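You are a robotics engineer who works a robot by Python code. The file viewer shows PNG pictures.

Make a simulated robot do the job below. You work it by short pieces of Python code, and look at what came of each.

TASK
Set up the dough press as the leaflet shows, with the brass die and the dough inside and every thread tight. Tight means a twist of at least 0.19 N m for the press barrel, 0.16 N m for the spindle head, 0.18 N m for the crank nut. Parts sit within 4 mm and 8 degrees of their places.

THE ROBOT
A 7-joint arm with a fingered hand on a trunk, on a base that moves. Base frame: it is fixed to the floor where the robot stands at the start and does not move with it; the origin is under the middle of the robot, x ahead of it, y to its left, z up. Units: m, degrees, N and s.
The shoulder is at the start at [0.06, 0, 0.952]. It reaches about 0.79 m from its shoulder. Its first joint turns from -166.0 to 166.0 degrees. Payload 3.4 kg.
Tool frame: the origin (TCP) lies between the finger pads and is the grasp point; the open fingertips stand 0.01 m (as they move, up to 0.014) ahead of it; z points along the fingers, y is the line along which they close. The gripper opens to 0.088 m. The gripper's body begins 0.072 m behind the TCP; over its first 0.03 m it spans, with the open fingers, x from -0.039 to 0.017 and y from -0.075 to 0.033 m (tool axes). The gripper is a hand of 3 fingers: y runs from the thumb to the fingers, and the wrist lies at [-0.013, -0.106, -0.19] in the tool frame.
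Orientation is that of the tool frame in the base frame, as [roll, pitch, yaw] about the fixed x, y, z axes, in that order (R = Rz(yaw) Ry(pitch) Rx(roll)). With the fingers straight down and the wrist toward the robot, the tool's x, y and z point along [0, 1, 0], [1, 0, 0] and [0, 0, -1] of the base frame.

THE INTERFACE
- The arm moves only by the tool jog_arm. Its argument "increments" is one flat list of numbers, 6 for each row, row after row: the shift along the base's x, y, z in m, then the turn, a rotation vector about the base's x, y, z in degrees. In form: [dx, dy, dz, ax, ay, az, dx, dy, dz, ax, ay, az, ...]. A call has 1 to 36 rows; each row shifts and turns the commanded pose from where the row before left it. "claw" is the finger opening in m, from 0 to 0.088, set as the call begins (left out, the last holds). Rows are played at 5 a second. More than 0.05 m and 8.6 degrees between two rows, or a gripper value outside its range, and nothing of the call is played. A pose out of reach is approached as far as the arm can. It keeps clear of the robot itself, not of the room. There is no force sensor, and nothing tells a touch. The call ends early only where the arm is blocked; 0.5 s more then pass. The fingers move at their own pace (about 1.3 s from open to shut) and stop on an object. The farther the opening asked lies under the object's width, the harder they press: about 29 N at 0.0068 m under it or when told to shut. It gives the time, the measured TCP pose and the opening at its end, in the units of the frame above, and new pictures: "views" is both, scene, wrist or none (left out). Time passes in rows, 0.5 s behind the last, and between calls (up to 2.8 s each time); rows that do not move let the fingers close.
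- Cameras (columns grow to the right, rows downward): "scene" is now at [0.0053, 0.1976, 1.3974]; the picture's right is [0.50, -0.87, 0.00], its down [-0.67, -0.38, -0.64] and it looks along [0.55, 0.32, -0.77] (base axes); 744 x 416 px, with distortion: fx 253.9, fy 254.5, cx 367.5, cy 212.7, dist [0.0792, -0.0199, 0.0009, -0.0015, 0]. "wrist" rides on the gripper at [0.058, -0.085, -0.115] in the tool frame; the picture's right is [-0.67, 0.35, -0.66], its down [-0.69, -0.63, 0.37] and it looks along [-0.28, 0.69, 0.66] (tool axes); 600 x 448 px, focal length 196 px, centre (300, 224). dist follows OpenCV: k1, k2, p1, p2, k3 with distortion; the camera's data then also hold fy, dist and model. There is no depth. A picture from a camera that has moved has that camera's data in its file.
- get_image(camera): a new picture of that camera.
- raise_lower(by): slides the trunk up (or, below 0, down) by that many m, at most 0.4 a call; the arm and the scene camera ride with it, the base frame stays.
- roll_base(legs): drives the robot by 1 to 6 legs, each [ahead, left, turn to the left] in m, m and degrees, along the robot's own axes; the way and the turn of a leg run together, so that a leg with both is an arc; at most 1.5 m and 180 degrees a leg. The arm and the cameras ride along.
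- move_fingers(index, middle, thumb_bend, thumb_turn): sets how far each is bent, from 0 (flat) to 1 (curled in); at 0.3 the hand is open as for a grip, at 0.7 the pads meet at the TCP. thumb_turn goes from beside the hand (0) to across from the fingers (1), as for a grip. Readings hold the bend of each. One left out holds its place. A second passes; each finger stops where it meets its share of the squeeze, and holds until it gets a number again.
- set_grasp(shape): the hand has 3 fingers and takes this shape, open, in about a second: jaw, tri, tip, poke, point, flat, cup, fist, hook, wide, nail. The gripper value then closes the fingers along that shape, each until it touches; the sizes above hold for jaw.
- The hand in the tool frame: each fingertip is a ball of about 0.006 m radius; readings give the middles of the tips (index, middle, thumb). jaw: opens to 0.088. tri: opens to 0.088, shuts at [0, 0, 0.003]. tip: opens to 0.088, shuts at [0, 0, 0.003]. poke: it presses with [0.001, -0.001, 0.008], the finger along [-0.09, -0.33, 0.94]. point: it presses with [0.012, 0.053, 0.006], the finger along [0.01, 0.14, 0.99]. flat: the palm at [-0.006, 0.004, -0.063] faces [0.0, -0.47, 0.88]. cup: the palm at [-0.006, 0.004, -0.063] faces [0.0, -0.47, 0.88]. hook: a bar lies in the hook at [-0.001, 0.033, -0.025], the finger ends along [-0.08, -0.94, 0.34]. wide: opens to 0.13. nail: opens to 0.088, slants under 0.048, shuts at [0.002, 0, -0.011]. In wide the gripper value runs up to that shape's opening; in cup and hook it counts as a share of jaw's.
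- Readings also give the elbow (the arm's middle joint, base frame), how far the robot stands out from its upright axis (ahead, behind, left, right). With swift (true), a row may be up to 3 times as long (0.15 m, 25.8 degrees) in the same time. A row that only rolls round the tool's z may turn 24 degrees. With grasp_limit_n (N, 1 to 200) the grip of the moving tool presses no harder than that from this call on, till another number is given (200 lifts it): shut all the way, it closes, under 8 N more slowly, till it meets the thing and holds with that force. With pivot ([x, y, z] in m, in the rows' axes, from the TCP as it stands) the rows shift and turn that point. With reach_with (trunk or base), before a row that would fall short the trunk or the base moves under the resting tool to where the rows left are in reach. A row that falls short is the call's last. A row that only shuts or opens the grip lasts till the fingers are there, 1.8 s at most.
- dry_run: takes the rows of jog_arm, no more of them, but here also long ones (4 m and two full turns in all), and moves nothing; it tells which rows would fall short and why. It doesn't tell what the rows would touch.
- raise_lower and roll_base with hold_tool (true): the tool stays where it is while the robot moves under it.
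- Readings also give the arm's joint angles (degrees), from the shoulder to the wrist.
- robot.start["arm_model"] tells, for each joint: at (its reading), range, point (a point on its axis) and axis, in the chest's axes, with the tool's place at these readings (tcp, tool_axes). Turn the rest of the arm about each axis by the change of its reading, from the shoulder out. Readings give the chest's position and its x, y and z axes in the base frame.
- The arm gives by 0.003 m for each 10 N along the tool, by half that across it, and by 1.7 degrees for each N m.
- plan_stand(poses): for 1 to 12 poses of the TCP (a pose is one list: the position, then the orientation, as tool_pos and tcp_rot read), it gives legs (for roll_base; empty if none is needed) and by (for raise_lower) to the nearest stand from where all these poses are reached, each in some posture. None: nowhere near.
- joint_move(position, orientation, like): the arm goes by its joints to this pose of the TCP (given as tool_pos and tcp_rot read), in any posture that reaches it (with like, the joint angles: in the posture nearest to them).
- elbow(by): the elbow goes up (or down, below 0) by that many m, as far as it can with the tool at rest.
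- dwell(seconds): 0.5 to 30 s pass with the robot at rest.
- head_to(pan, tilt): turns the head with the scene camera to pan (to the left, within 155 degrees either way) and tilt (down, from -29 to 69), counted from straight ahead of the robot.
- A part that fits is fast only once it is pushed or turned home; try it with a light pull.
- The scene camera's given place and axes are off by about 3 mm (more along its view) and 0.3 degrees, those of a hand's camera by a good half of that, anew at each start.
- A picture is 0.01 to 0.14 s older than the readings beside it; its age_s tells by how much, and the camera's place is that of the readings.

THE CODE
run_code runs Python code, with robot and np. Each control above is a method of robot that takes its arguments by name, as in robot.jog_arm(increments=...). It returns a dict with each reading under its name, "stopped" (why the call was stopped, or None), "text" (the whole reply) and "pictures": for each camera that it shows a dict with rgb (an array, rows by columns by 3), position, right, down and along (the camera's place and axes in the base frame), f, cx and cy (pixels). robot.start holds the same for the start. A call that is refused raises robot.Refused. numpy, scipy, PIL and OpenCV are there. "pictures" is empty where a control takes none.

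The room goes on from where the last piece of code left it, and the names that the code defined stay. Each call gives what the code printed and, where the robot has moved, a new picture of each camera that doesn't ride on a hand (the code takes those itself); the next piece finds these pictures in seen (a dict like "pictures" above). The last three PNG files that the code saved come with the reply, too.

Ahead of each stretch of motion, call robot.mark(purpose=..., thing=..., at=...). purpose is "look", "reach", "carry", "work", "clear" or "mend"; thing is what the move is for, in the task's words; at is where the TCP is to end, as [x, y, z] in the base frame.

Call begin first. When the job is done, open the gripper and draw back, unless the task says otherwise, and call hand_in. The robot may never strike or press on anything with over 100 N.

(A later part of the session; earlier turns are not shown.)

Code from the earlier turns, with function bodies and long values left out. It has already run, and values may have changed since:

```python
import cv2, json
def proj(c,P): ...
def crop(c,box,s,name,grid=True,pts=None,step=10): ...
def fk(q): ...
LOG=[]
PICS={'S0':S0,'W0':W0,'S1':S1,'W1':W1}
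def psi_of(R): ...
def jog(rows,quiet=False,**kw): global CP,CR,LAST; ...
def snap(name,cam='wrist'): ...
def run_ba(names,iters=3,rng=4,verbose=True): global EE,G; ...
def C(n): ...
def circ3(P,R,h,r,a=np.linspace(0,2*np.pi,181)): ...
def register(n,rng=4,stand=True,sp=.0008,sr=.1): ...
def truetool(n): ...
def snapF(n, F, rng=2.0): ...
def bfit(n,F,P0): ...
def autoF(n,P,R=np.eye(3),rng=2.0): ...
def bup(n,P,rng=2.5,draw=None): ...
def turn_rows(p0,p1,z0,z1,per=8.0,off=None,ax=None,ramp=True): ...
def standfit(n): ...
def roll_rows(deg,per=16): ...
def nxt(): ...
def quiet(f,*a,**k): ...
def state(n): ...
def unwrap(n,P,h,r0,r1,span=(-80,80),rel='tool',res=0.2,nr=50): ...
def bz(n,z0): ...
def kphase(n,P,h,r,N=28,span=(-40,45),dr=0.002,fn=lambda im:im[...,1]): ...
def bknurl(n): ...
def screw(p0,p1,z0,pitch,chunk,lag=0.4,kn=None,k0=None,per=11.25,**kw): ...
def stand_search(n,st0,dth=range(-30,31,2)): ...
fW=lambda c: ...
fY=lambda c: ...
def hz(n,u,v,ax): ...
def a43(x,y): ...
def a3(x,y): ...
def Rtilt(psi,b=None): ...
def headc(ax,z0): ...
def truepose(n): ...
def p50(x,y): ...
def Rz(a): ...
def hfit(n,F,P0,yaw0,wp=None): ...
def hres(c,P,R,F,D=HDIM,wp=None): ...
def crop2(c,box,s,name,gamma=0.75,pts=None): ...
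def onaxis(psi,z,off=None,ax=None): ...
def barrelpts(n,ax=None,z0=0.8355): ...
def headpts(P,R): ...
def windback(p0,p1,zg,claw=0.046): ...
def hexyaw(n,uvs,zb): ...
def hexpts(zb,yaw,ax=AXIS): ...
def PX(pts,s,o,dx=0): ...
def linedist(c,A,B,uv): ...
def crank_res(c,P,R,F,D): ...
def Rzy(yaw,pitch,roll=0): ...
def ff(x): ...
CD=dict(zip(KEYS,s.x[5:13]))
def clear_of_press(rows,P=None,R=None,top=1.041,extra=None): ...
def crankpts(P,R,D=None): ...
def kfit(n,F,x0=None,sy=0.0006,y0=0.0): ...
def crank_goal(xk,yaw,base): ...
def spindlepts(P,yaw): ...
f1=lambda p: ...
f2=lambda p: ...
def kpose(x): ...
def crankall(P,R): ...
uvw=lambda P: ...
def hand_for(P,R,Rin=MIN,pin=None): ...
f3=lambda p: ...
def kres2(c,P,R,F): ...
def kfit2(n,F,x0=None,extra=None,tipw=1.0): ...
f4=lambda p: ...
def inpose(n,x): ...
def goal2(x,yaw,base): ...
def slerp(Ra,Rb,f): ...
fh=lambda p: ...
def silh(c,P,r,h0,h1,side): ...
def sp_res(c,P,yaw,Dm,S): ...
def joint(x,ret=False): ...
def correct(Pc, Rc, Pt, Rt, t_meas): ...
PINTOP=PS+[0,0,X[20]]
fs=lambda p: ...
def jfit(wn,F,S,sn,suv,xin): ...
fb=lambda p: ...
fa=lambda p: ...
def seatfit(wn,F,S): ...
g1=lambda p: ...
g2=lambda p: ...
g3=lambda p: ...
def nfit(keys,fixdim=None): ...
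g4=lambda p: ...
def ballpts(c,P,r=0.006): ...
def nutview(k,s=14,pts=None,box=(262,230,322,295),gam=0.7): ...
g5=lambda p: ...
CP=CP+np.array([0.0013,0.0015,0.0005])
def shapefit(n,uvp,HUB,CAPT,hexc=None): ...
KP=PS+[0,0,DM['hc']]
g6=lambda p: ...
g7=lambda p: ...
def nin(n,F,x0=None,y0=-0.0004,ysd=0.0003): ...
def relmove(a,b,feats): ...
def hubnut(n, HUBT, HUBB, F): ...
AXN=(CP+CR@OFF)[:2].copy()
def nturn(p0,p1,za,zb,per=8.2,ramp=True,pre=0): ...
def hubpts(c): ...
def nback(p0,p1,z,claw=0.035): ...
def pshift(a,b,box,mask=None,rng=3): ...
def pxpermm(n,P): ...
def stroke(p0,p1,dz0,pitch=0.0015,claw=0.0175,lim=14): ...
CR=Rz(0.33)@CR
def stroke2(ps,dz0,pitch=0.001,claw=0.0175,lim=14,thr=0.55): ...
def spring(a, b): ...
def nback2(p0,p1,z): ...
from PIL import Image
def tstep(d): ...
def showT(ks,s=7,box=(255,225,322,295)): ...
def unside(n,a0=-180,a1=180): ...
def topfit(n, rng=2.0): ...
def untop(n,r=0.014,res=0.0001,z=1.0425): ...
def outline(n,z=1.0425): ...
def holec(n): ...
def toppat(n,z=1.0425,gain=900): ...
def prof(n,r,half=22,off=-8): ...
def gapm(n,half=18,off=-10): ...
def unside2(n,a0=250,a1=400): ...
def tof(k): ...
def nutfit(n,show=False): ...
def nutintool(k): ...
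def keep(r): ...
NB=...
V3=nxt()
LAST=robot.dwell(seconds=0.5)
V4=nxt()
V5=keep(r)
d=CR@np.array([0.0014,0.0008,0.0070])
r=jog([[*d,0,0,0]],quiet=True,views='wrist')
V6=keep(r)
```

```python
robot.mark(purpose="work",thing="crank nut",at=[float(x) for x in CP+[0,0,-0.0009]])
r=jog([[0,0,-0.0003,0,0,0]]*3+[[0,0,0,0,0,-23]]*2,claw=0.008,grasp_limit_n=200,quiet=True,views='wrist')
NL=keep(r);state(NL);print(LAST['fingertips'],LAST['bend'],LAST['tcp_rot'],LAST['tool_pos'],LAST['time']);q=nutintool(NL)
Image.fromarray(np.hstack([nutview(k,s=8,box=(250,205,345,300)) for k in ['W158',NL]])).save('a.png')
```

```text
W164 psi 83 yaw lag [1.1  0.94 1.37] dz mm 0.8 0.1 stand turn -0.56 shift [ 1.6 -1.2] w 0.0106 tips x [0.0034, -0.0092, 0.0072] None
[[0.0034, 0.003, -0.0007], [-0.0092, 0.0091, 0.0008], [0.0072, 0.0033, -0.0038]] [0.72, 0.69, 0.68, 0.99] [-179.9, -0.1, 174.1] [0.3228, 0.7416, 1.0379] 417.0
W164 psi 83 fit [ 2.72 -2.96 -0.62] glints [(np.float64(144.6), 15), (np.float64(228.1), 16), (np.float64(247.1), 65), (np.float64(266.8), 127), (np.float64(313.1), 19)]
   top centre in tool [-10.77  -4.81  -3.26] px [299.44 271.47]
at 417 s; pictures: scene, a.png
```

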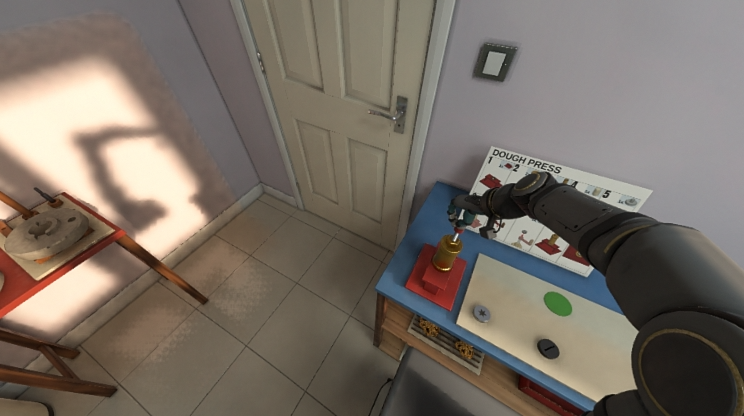

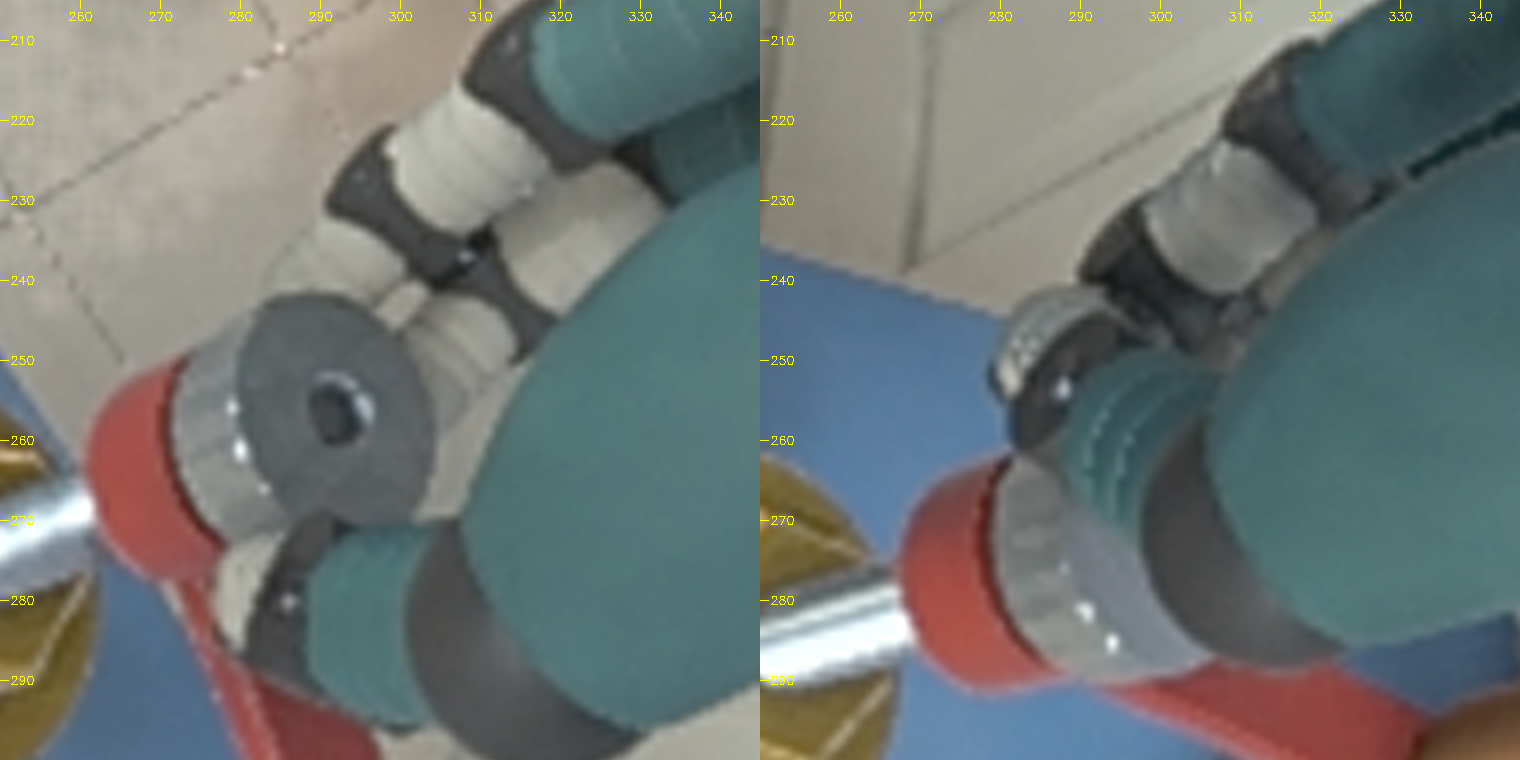

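```python
d=np.array([-0.0118,0.0102,0.0])
robot.mark(purpose="mend",thing="crank nut",at=[float(x) for x in CP+d+[0,0,0.016]])
rows=[[*(d*0.35),0,0,0],[*(d*0.35),0,0,0],[*(d*0.3+[0,0,0.002]),0,0,0],[0,0,0.008,0,0,0],[0,0,0.006,0,0,0]]
r=jog(rows,quiet=True,views='wrist')
V7=keep(r);state(V7);print(LAST['fingertips'],LAST['bend'],LAST['tcp_rot'],LAST['tool_pos'],LAST['time'],CP);q=nutintool(V7)
Image.fromarray(nutview(V7,s=8,box=(240,215,345,320))).save('a.png')
Image.fromarray(cv2.resize(PICS[V7]['rgb'],None,fx=2,fy=2,interpolation=cv2.INTER_CUBIC)).save('b.png')
```

```text
W165 psi 83 yaw lag [0.2  0.14 0.23] dz mm 0.8 0.3 stand turn -0.11 shift [0.  0.4] w 0.0077 tips x [0.0048, -0.0091, -0.0002] None
[[0.0048, 0.0084, 0.003], [-0.0091, 0.0101, 0.0032], [-0.0002, -0.0099, 0.0024]] [0.67, 0.67, 0.67, 1.0] [180.0, 0.1, 173.2] [0.3161, 0.7481, 1.0539] 418.7 [0.3167 0.7485 1.0531]
W165 psi 83 fit [-0.19 -1.03  3.82] glints [(np.float64(144.2), 21), (np.float64(248.2), 113), (np.float64(264.7), 95)]
   top centre in tool [-13.42  -9.22   8.38] px [290.26 280.92]
at 419 s; pictures: scene, a.png, b.png
```

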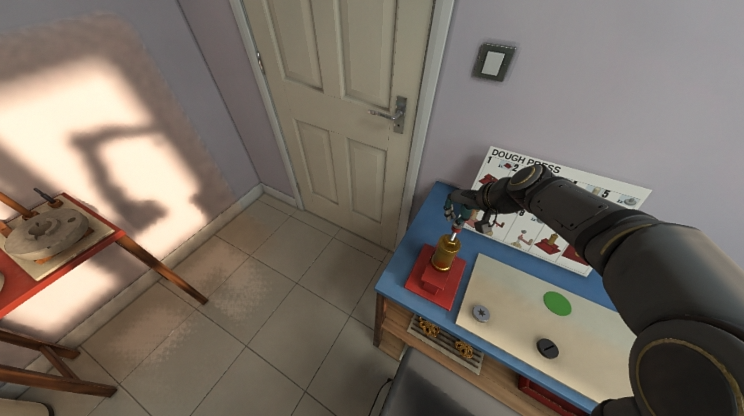

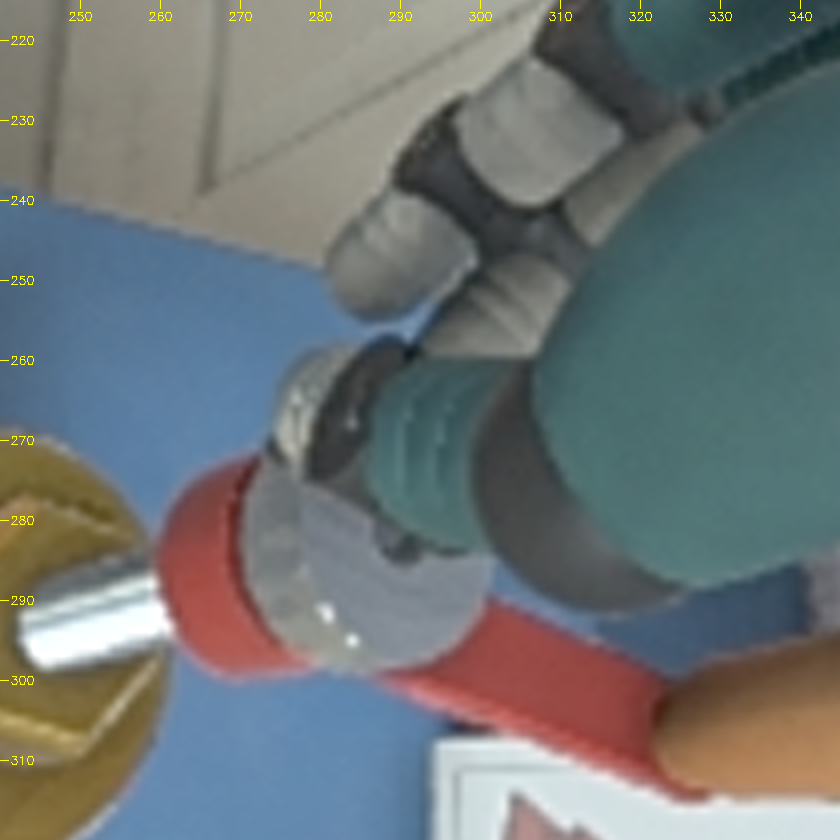

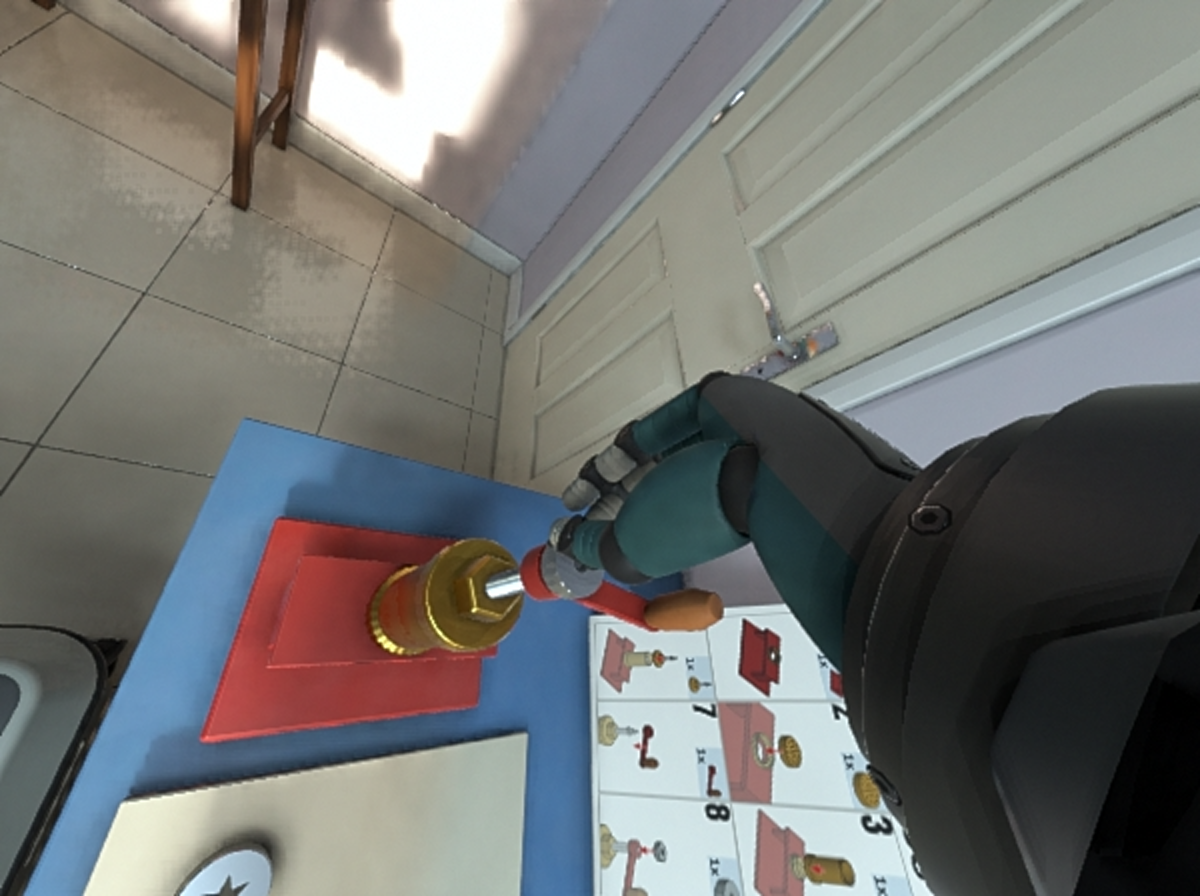

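```python
OFF=np.array([0.0004,-0.0002,0.0]);zb=1.0378
p0=psi_of(CR)
P,R=onaxis(180,zb,OFF,AXN);robot.mark(purpose="mend",thing="crank nut",at=[float(x) for x in P])
rr=roll_rows(180-p0);top=np.r_[P[:2],1.055]
rows=np.vstack([np.r_[top-CP,0,0,0],rr]);rows[-3:,2]+=(zb-1.055)*np.array([0.3,0.45,0.25])
print(rows.round(4))
t=robot.dry_run(increments=[float(x) for x in rows.ravel()])['text'];print(t[:100])
if t.startswith('every row'):
    r=jog(rows,claw=0.037,quiet=True,views='wrist')
    n=keep(r);state(n);NB2=n;q=nutintool(n);gapm(n);gapm(NB)
    Image.fromarray(np.hstack([nutview(k,s=10,box=(255,228,318,292)) for k in [NB,n]])).save('a.png')
    Image.fromarray(np.vstack([unside2(k) for k in ['W144',NB,n]])).save('b.png')
```

```text
[[ 0.0134 -0.0099  0.0019  0.      0.      0.    ]
 [ 0.      0.      0.      0.      0.      6.9286]
 [ 0.      0.      0.      0.      0.     13.8571]
 [ 0.      0.      0.      0.      0.     13.8571]
 [ 0.      0.      0.      0.      0.     13.8571]
 [ 0.      0.      0.      0.      0.     13.8571]
 [ 0.      0.     -0.0052  0.      0.     13.8571]
 [ 0.      0.     -0.0077  0.      0.     13.8571]
 [ 0.      0.     -0.0043  0.      0.      6.9286]]
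every row is in reach
fingertips at the last pose, as now bent (base frame): [[0.32, 0.733, 1.037], 
Traceback (most recent call last):
  File "code219", line 9, in <module>
    r=jog(rows,claw=0.037,quiet=True,views='wrist')
  File "code8", line 33, in jog
    r=robot.jog_arm(increments=[float(x) for x in rows.ravel()],**kw)
Refused: row 7 steps farther than a row can; nothing moved
at 419 s; pictures: scene
```

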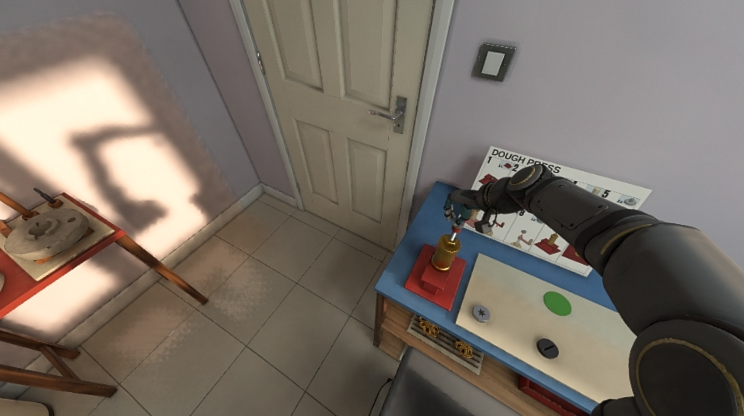

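```python
a=(180-p0-8-16)/5
rows=np.array([[*(top-CP),0,0,8]]+[[0,0,0,0,0,a]]*5+[[0,0,(zb-1.055)*.55,0,0,8.5],[0,0,(zb-1.055)*.45,0,0,7.5]],float)
t=robot.dry_run(increments=[float(x) for x in rows.ravel()])['text'];print(t[:100])
if t.startswith('every row'):
    r=jog(rows,claw=0.037,quiet=True,views='wrist')
    n=keep(r);state(n);NB2=n;q=nutintool(n);gapm(n);gapm(NB)
    Image.fromarray(np.hstack([nutview(k,s=10,box=(255,228,318,292)) for k in [NB,n]])).save('a.png')
    Image.fromarray(np.vstack([unside2(k) for k in ['W144',NB,n]])).save('b.png')
```

```text
every row is in reach
fingertips at the last pose, as now bent (base frame): [[0.32, 0.733, 1.037], 
W166 psi 180 yaw lag [0.2  0.18 0.02] dz mm 2.3 2.4 stand turn 0.21 shift [-0.8 -0.8] w 0.036 tips x [0.0048, -0.0081, 0.0002] None
W166 psi 180 fit [0.23 0.65 1.15] glints [(np.float64(238.2), 28), (np.float64(286.0), 60), (np.float64(304.2), 107), (np.float64(54.0), 14)]
   top centre in tool [-0.13  0.12 -3.72] px [292.81 257.81]
W166 psi  180 gray edge 33.05 33.35 red edge 32.69 dark width 0.61 gray-red 0.36 luma width 2.20 min 43 [103. 108. 104.] [115.  44.  41.]
W157 psi  180 gray edge 32.50 32.58 red edge 31.47 dark width 1.06 gray-red 1.03 luma width 2.10 min 31 [106. 110. 105.] [117.  44.  40.]
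at 421 s; pictures: scene, a.png, b.png
```

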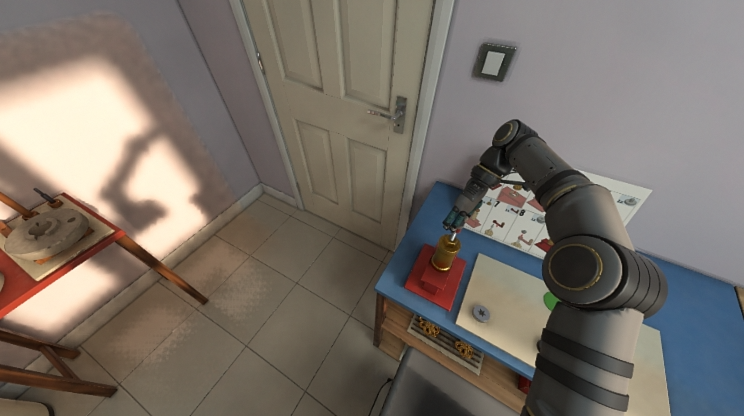

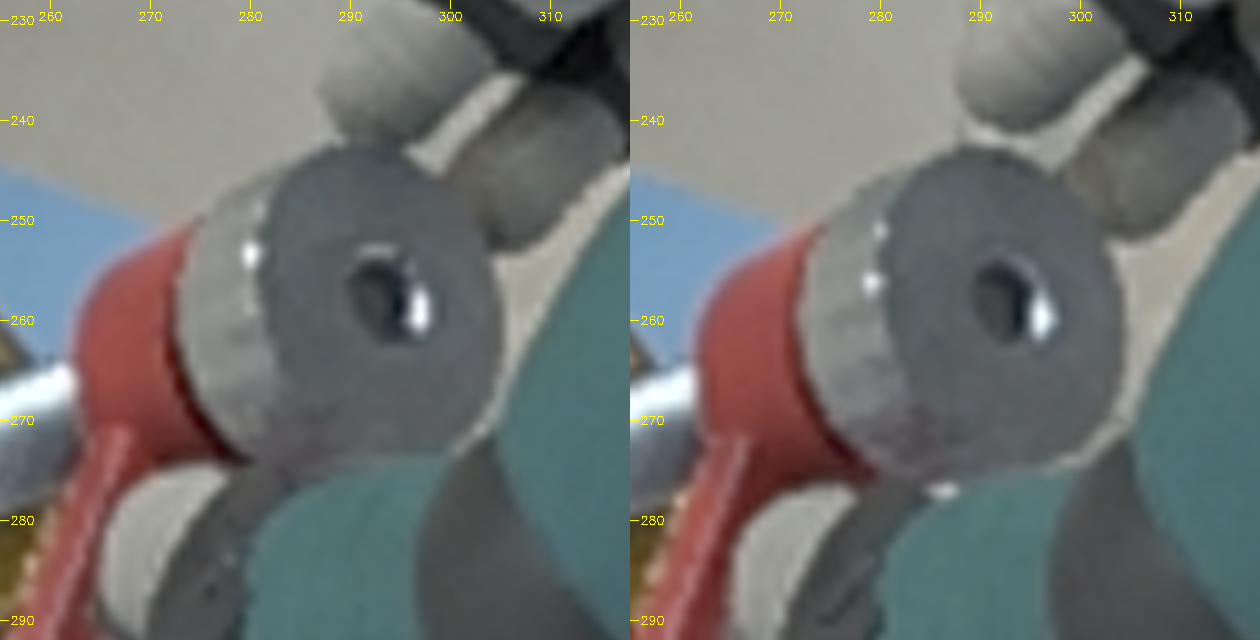

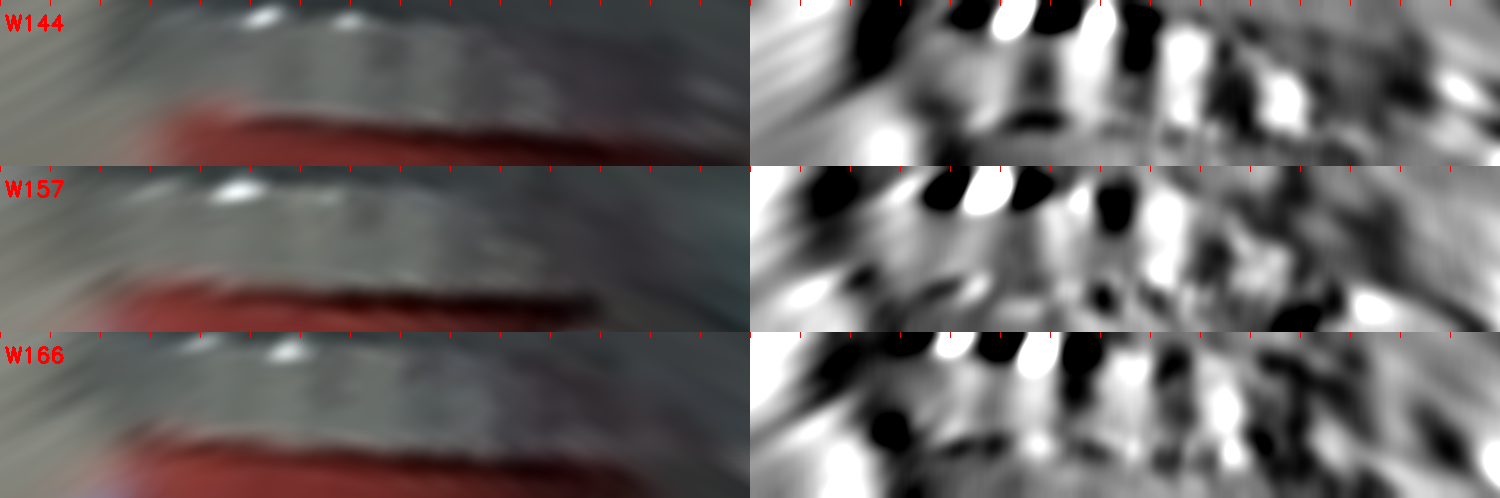

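```python
d=CR@np.array([0.0004,0,0])
robot.mark(purpose="mend",thing="crank nut",at=[float(x) for x in CP+d])
r=jog([[*(d/3),0,0,0]]*3+[[0,0,0,0,0,-25.5]]*2,claw=0.0162,grasp_limit_n=200,swift=True,quiet=True,views='wrist')
NL=keep(r);state(NL);print(LAST['fingertips'],LAST['bend'],LAST['tcp_rot'],LAST['tool_pos'],LAST['time']);q=nutintool(NL)
Image.fromarray(np.hstack([nutview(k,s=8,box=(250,205,345,300)) for k in ['W158',NL]])).save('a.png')
```

```text
W167 psi 129 yaw lag [0.3  0.19 0.71] dz mm 2.4 2.6 stand turn -0.76 shift [ 1.4 -0.5] w 0.0167 tips x [0.0065, -0.0085, -0.0033] None
[[0.0065, 0.0161, 0.0037], [-0.0085, 0.0136, 0.0025], [-0.0033, -0.0156, 0.0025]] [0.6, 0.63, 0.61, 1.0] [179.9, -0.1, -140.7] [0.3302, 0.7376, 1.0402] 422.9
W167 psi 129 fit [-0.75 -1.14  0.99] glints [(np.float64(221.1), 12), (np.float64(250.1), 16), (np.float64(268.3), 69), (np.float64(284.1), 133)]
   top centre in tool [ 1.86 -0.09 -4.27] px [291.41 256.19]
at 423 s; pictures: scene, a.png
```

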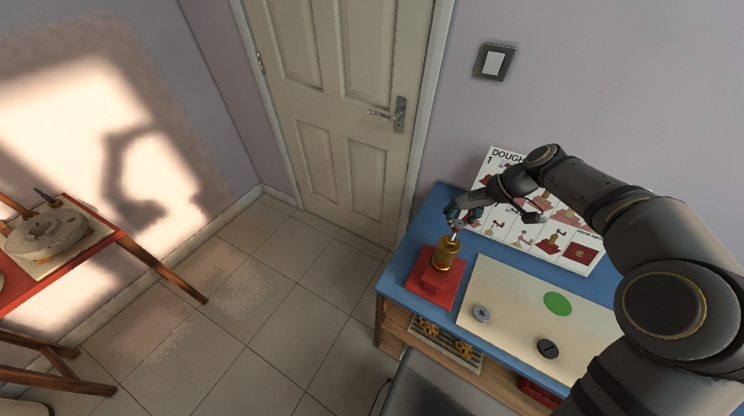

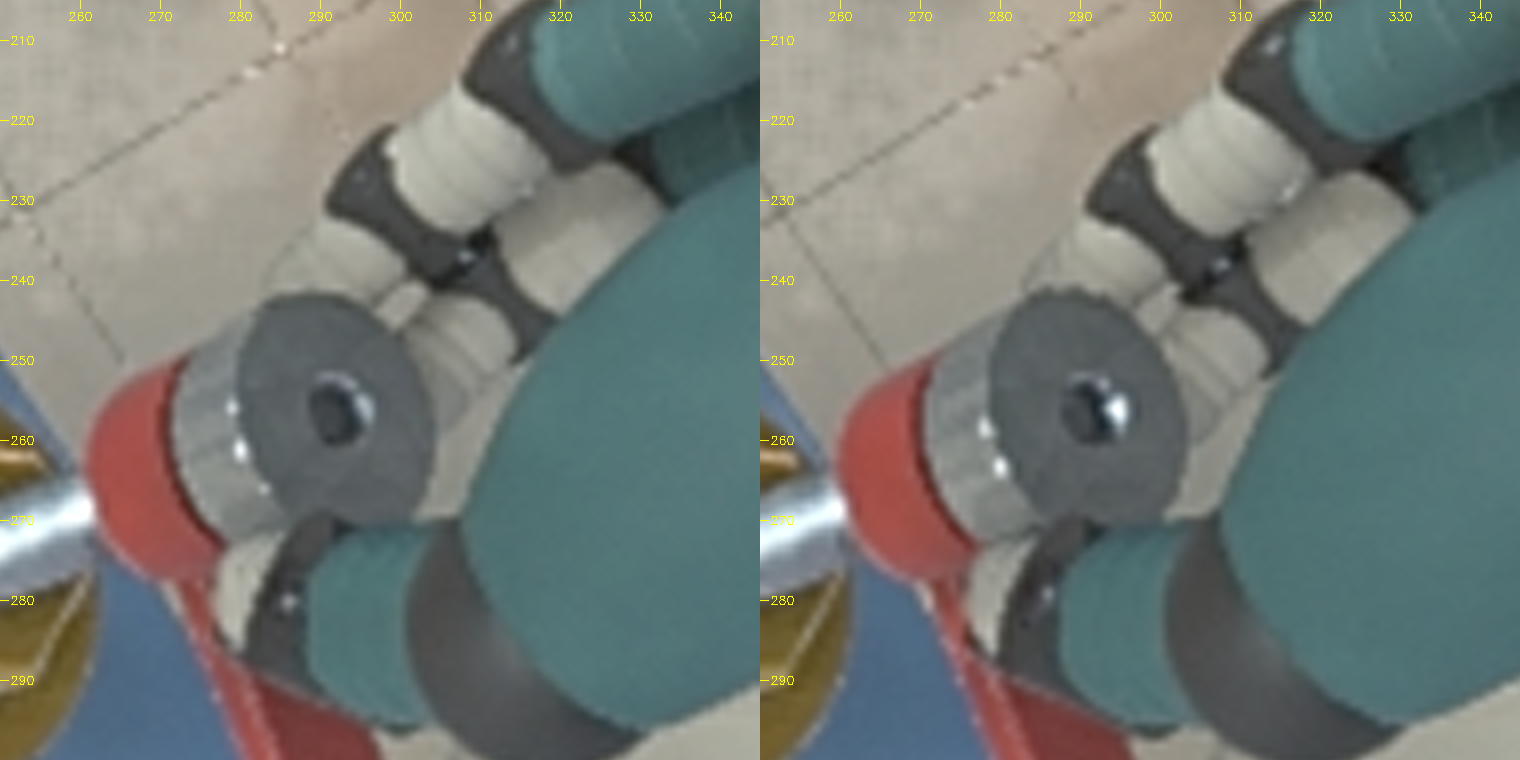

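```python
robot.mark(purpose="clear",thing="crank nut",at=[float(x) for x in CP])
r=jog(np.zeros((1,6)),claw=0.045,quiet=True,views='wrist')
NF2=keep(r);state(NF2);q=nutintool(NF2);rv=spring(NL,NF2);print('twist N m',-rv[2]/1.7)
rv=spring('W158','W163');rv=spring('W163',NF2)
Image.fromarray(np.hstack([nutview(k,s=8,box=(250,205,345,300)) for k in ['W163',NF2]])).save('a.png')
Image.fromarray(cv2.resize(PICS[NF2]['rgb'],None,fx=2,fy=2,interpolation=cv2.INTER_CUBIC)).save('b.png')
```

```text
W168 psi 129 yaw lag [0.1  0.09 0.16] dz mm 2.3 2.0 stand turn -0.16 shift [ 0.5 -1.2] w 0.0441 tips x [0.0056, -0.0094, -0.0008] None
W168 psi 129 fit [ 0.39 -0.95  1.25] glints [(np.float64(220.3), 12), (np.float64(249.3), 16), (np.float64(267.8), 160), (np.float64(284.8), 112)]
   top centre in tool [ 0.17  0.53 -4.73] px [293.57 256.85]
W167 -> W168 rotation (base) deg [ 0.055 -0.004 -0.68 ] camera shift mm [-2.14 -2.08 -0.32] n 104 med res 1.1
twist N m 0.4002131194612808
W158 -> W163 rotation (base) deg [ 0.024  0.039 -0.468] camera shift mm [-2.81 -1.12  0.98] n 109 med res 0.88
W163 -> W168 rotation (base) deg [ 0.07   0.015 -0.135] camera shift mm [ 1.44 -0.22 -2.32] n 103 med res 0.8
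at 424 s; pictures: scene, a.png, b.png
```

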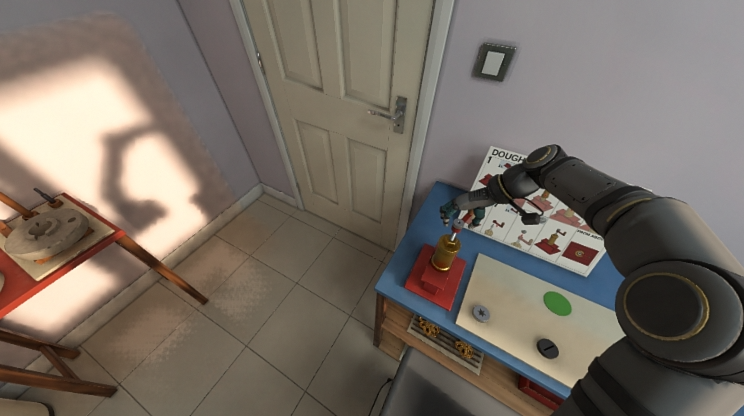

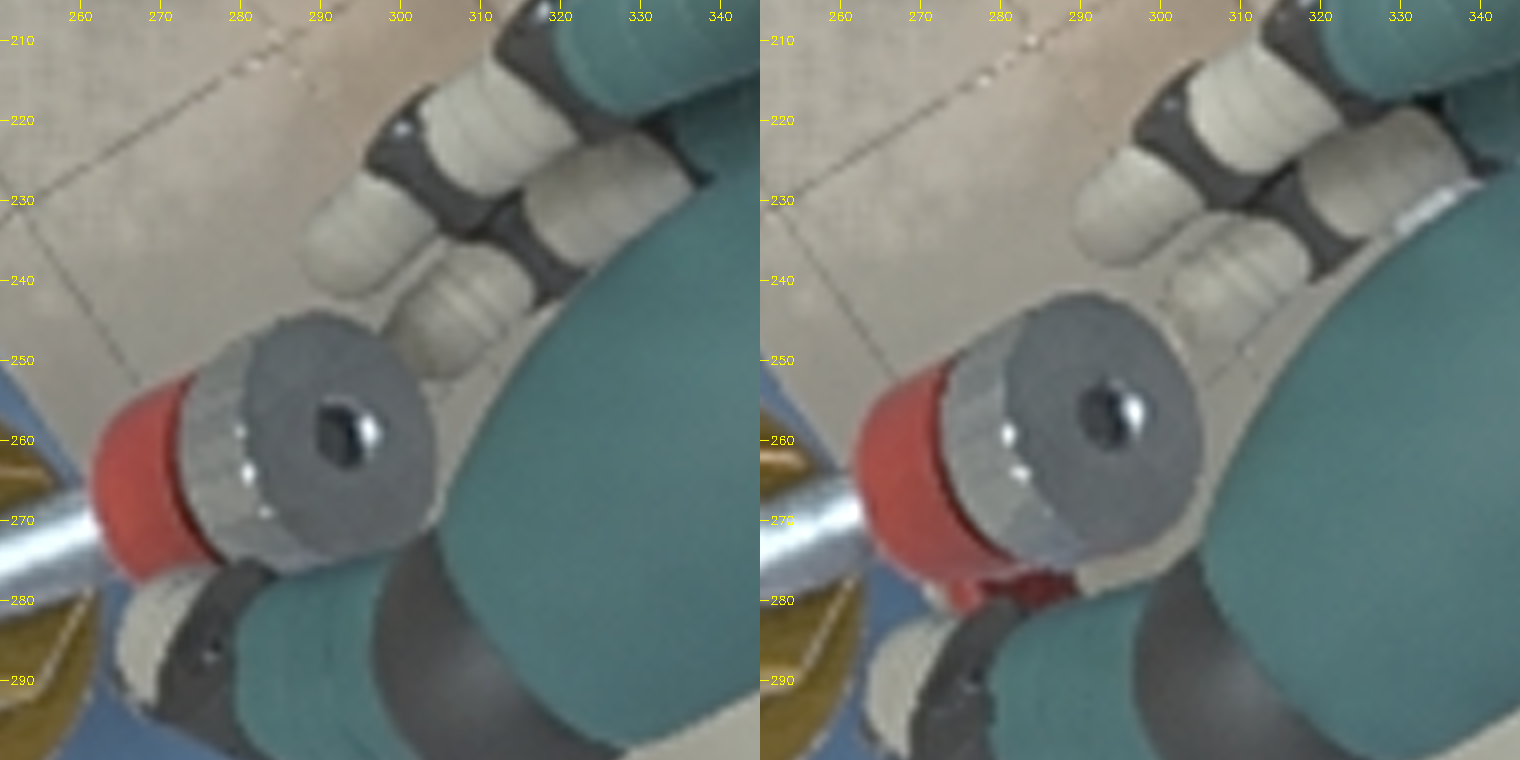

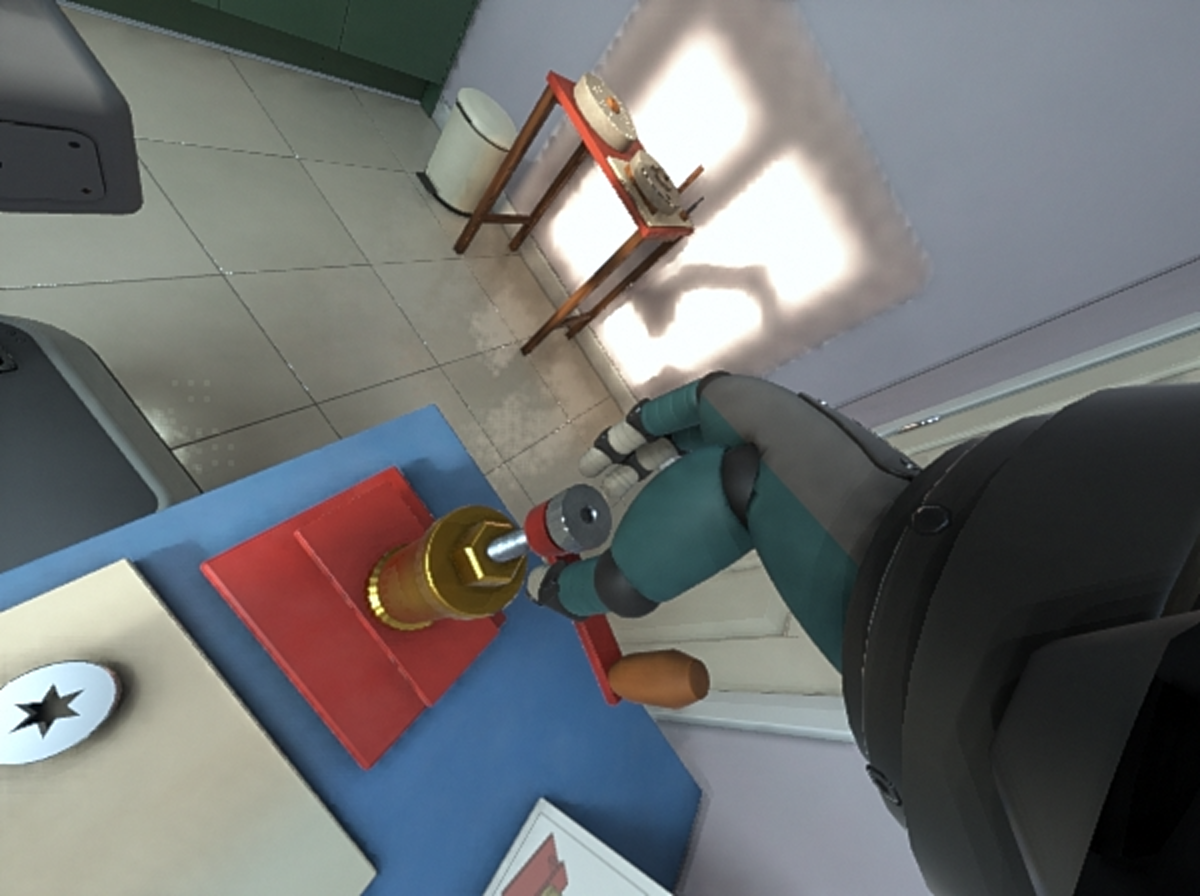

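```python
tgt=CP+np.array([-0.05,-0.11,0.10])
robot.mark(purpose="clear",thing="dough press",at=[float(x) for x in tgt])
rows=np.array([[0,0,0.012],[0,0,0.024],[-0.004,-0.008,0.026],[-0.010,-0.022,0.020],[-0.014,-0.032,0.011],[-0.014,-0.032,0.005],[-0.008,-0.016,0.002]]);rows=np.hstack([rows,np.zeros((len(rows),3))])
t=robot.dry_run(increments=[float(x) for x in rows.ravel()])['text'];print(t[:200])
if t.startswith('every row'):
    r=jog(rows,claw=0.08,views='both')
    n=keep(r);state(n);q=nutintool(n)
    Image.fromarray(cv2.resize(PICS[n]['rgb'],None,fx=2,fy=2,interpolation=cv2.INTER_CUBIC)).save('a.png')
    snap('SF','scene');S=PICS['SF']
    Image.fromarray(crop(S,(380,130,660,400),5,None)).save('b.png')
```

```text
every row is in reach
fingertips at the last pose, as now bent (base frame): [[0.258, 0.646, 1.136], [0.268, 0.656, 1.137], [0.298, 0.606, 1.138]]
t 426.4 pos [0.28   0.6283 1.14  ] psi 129.2 rot [180.0, 0.2, -140.8] w 0.0809 stop None 
   err mm [-0.1  0.1  2.2] rot err [ 0.13 -0.16  0.2 ] q [28.1, 1.2, 30.1, 101.0, 35.3, 88.4, -108.3] 
   tips [[0.0049, 0.0438, 0.0042], [-0.0096, 0.046, 0.0026], [-0.0001, -0.0476, 0.0014]] bend [0.34, 0.34, 0.33, 0.97]
W169 psi 129 yaw lag [0.2  0.11 0.08] dz mm 2.2 2.8 stand turn -0.07 shift [-0.4  0.6] w 0.0809 tips x [0.0049, -0.0096, -0.0001] None
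W169 psi 129 fit [ 0.91 -0.89 -0.99] glints [(np.float64(334.7), 19)]
   top centre in tool [-106.05   53.43  100.3 ] px [310.94 294.77]
at 426 s; pictures: scene, a.png, b.png
```

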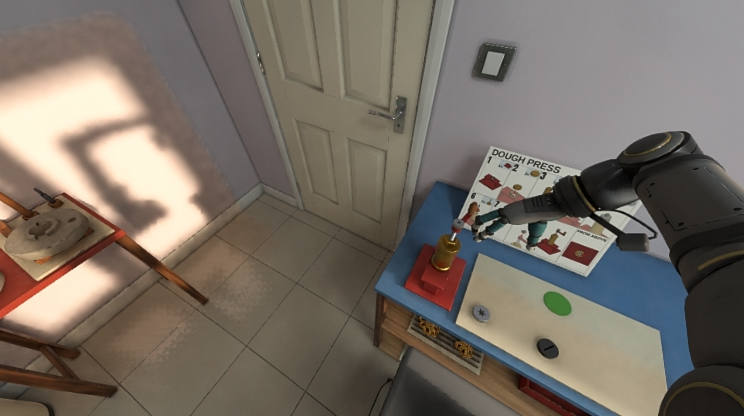

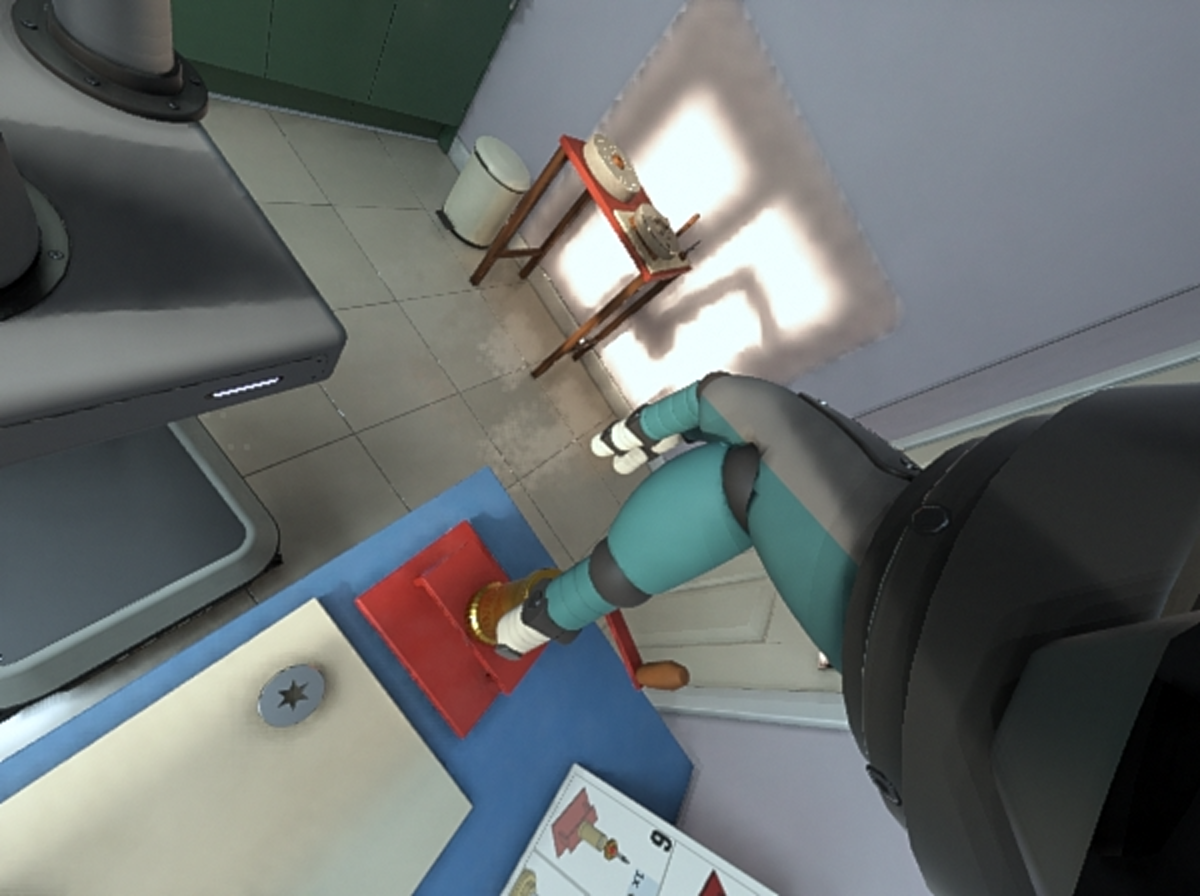

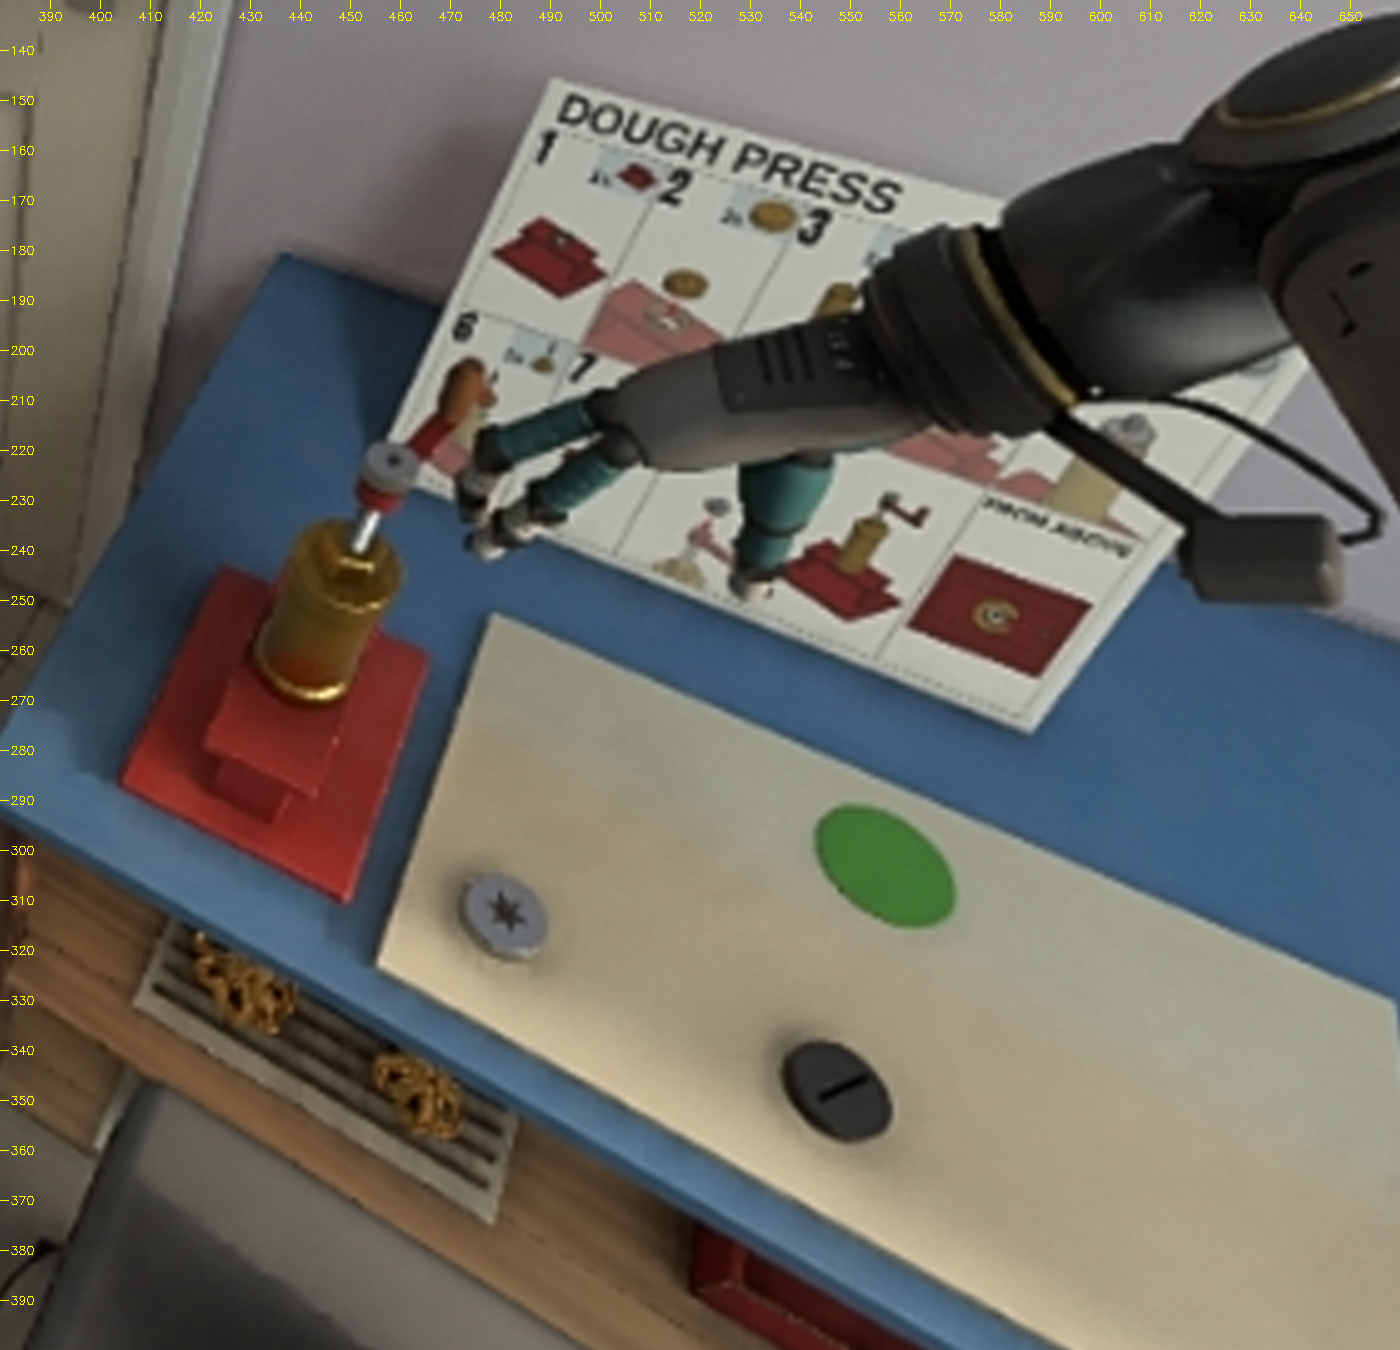

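```python
ims=[]
for k in ['W128','W163','W168','W169']:
    if k not in EE: quiet(register,k)
    c=C(k);h=np.radians(11.5);e=np.array([np.cos(h),np.sin(h),0]);
    pts=np.vstack([hubpts(c),proj(c,circ3(KP+e*CD['L'],np.eye(3),CD['H'],0.006)[::6]),proj(c,circ3(np.array([*PINTOP[:2],1.0425]),np.eye(3),0,0.0127)[::4])])
    im=nutview(k,s=5,box=(215,225,365,365),pts=pts);cv2.putText(im,k,(10,40),0,0.8,(255,0,0),2);ims.append(im)
Image.fromarray(np.vstack([np.hstack(ims[:2]),np.hstack(ims[2:])])).save('a.png')
```

```text
at 426 s; pictures: a.png
```

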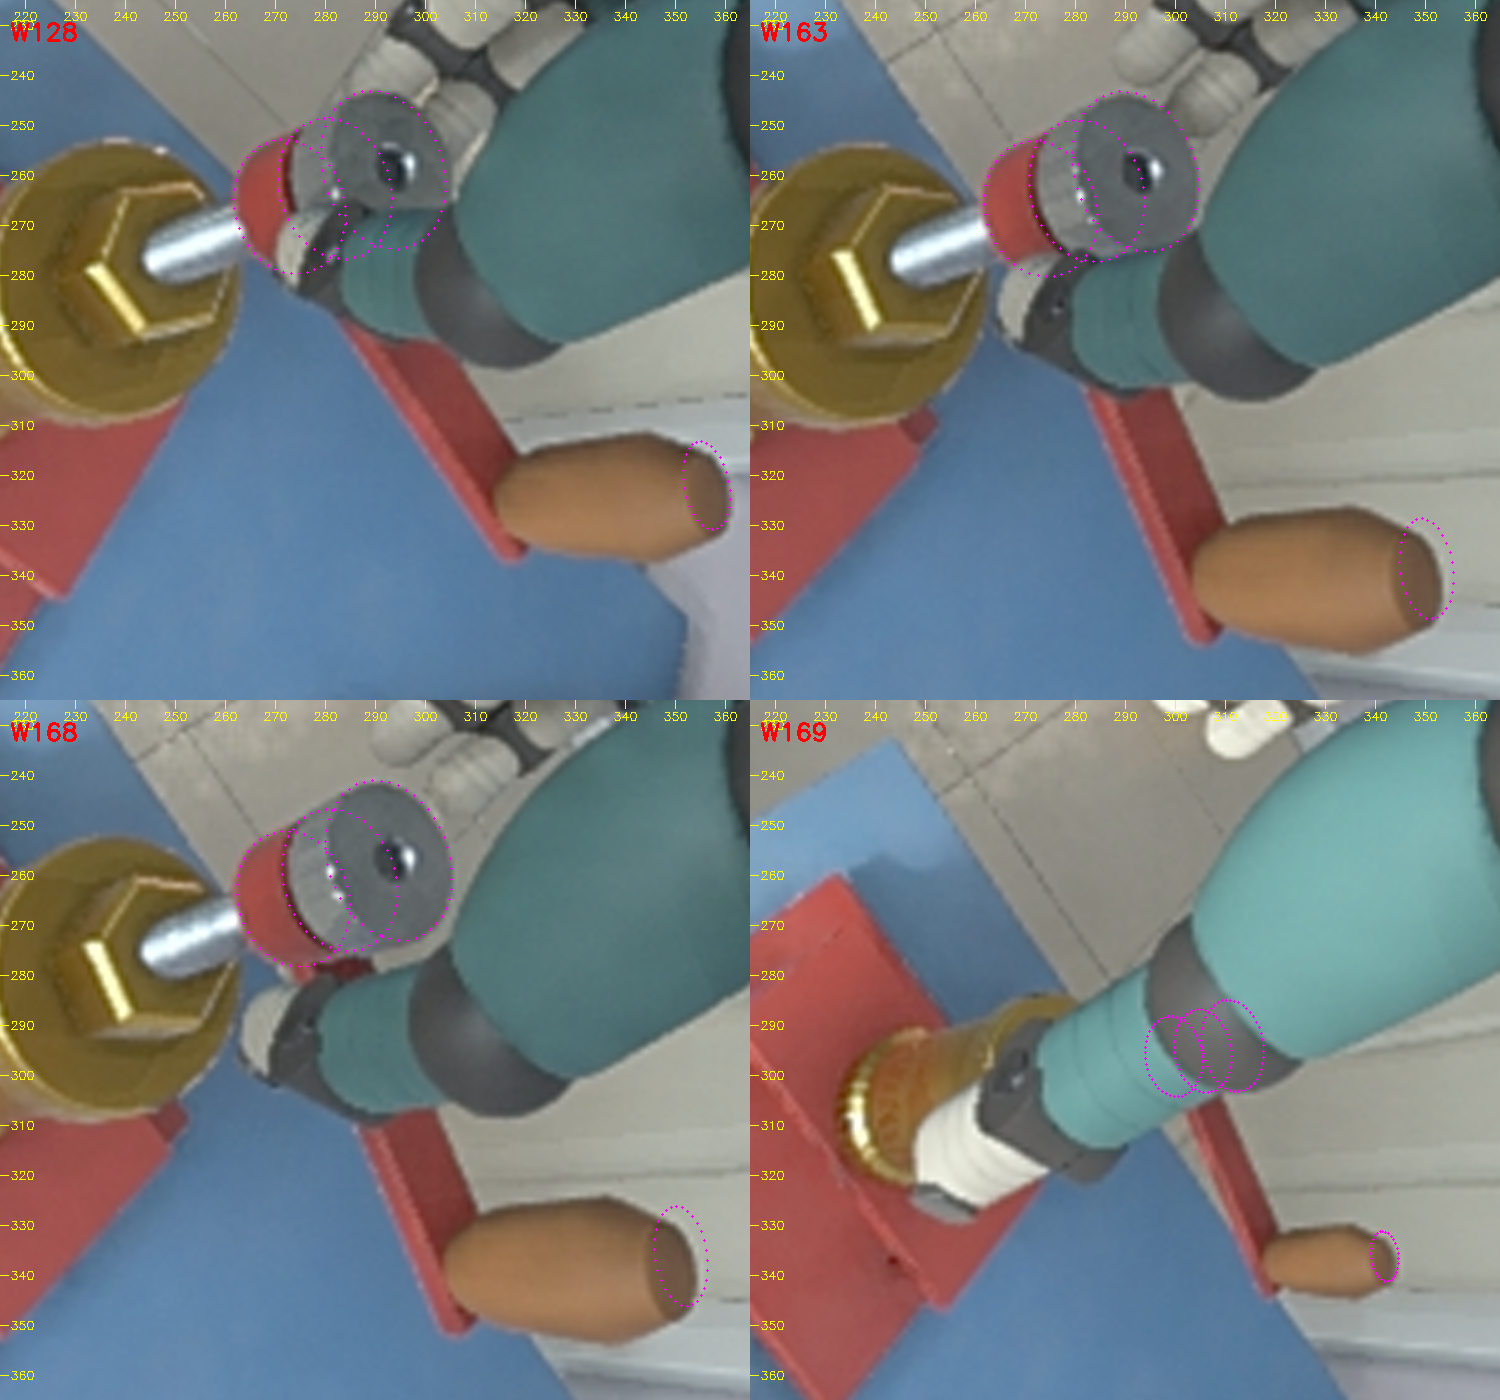

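Request:
hand_in()

```text
Handed in.
```

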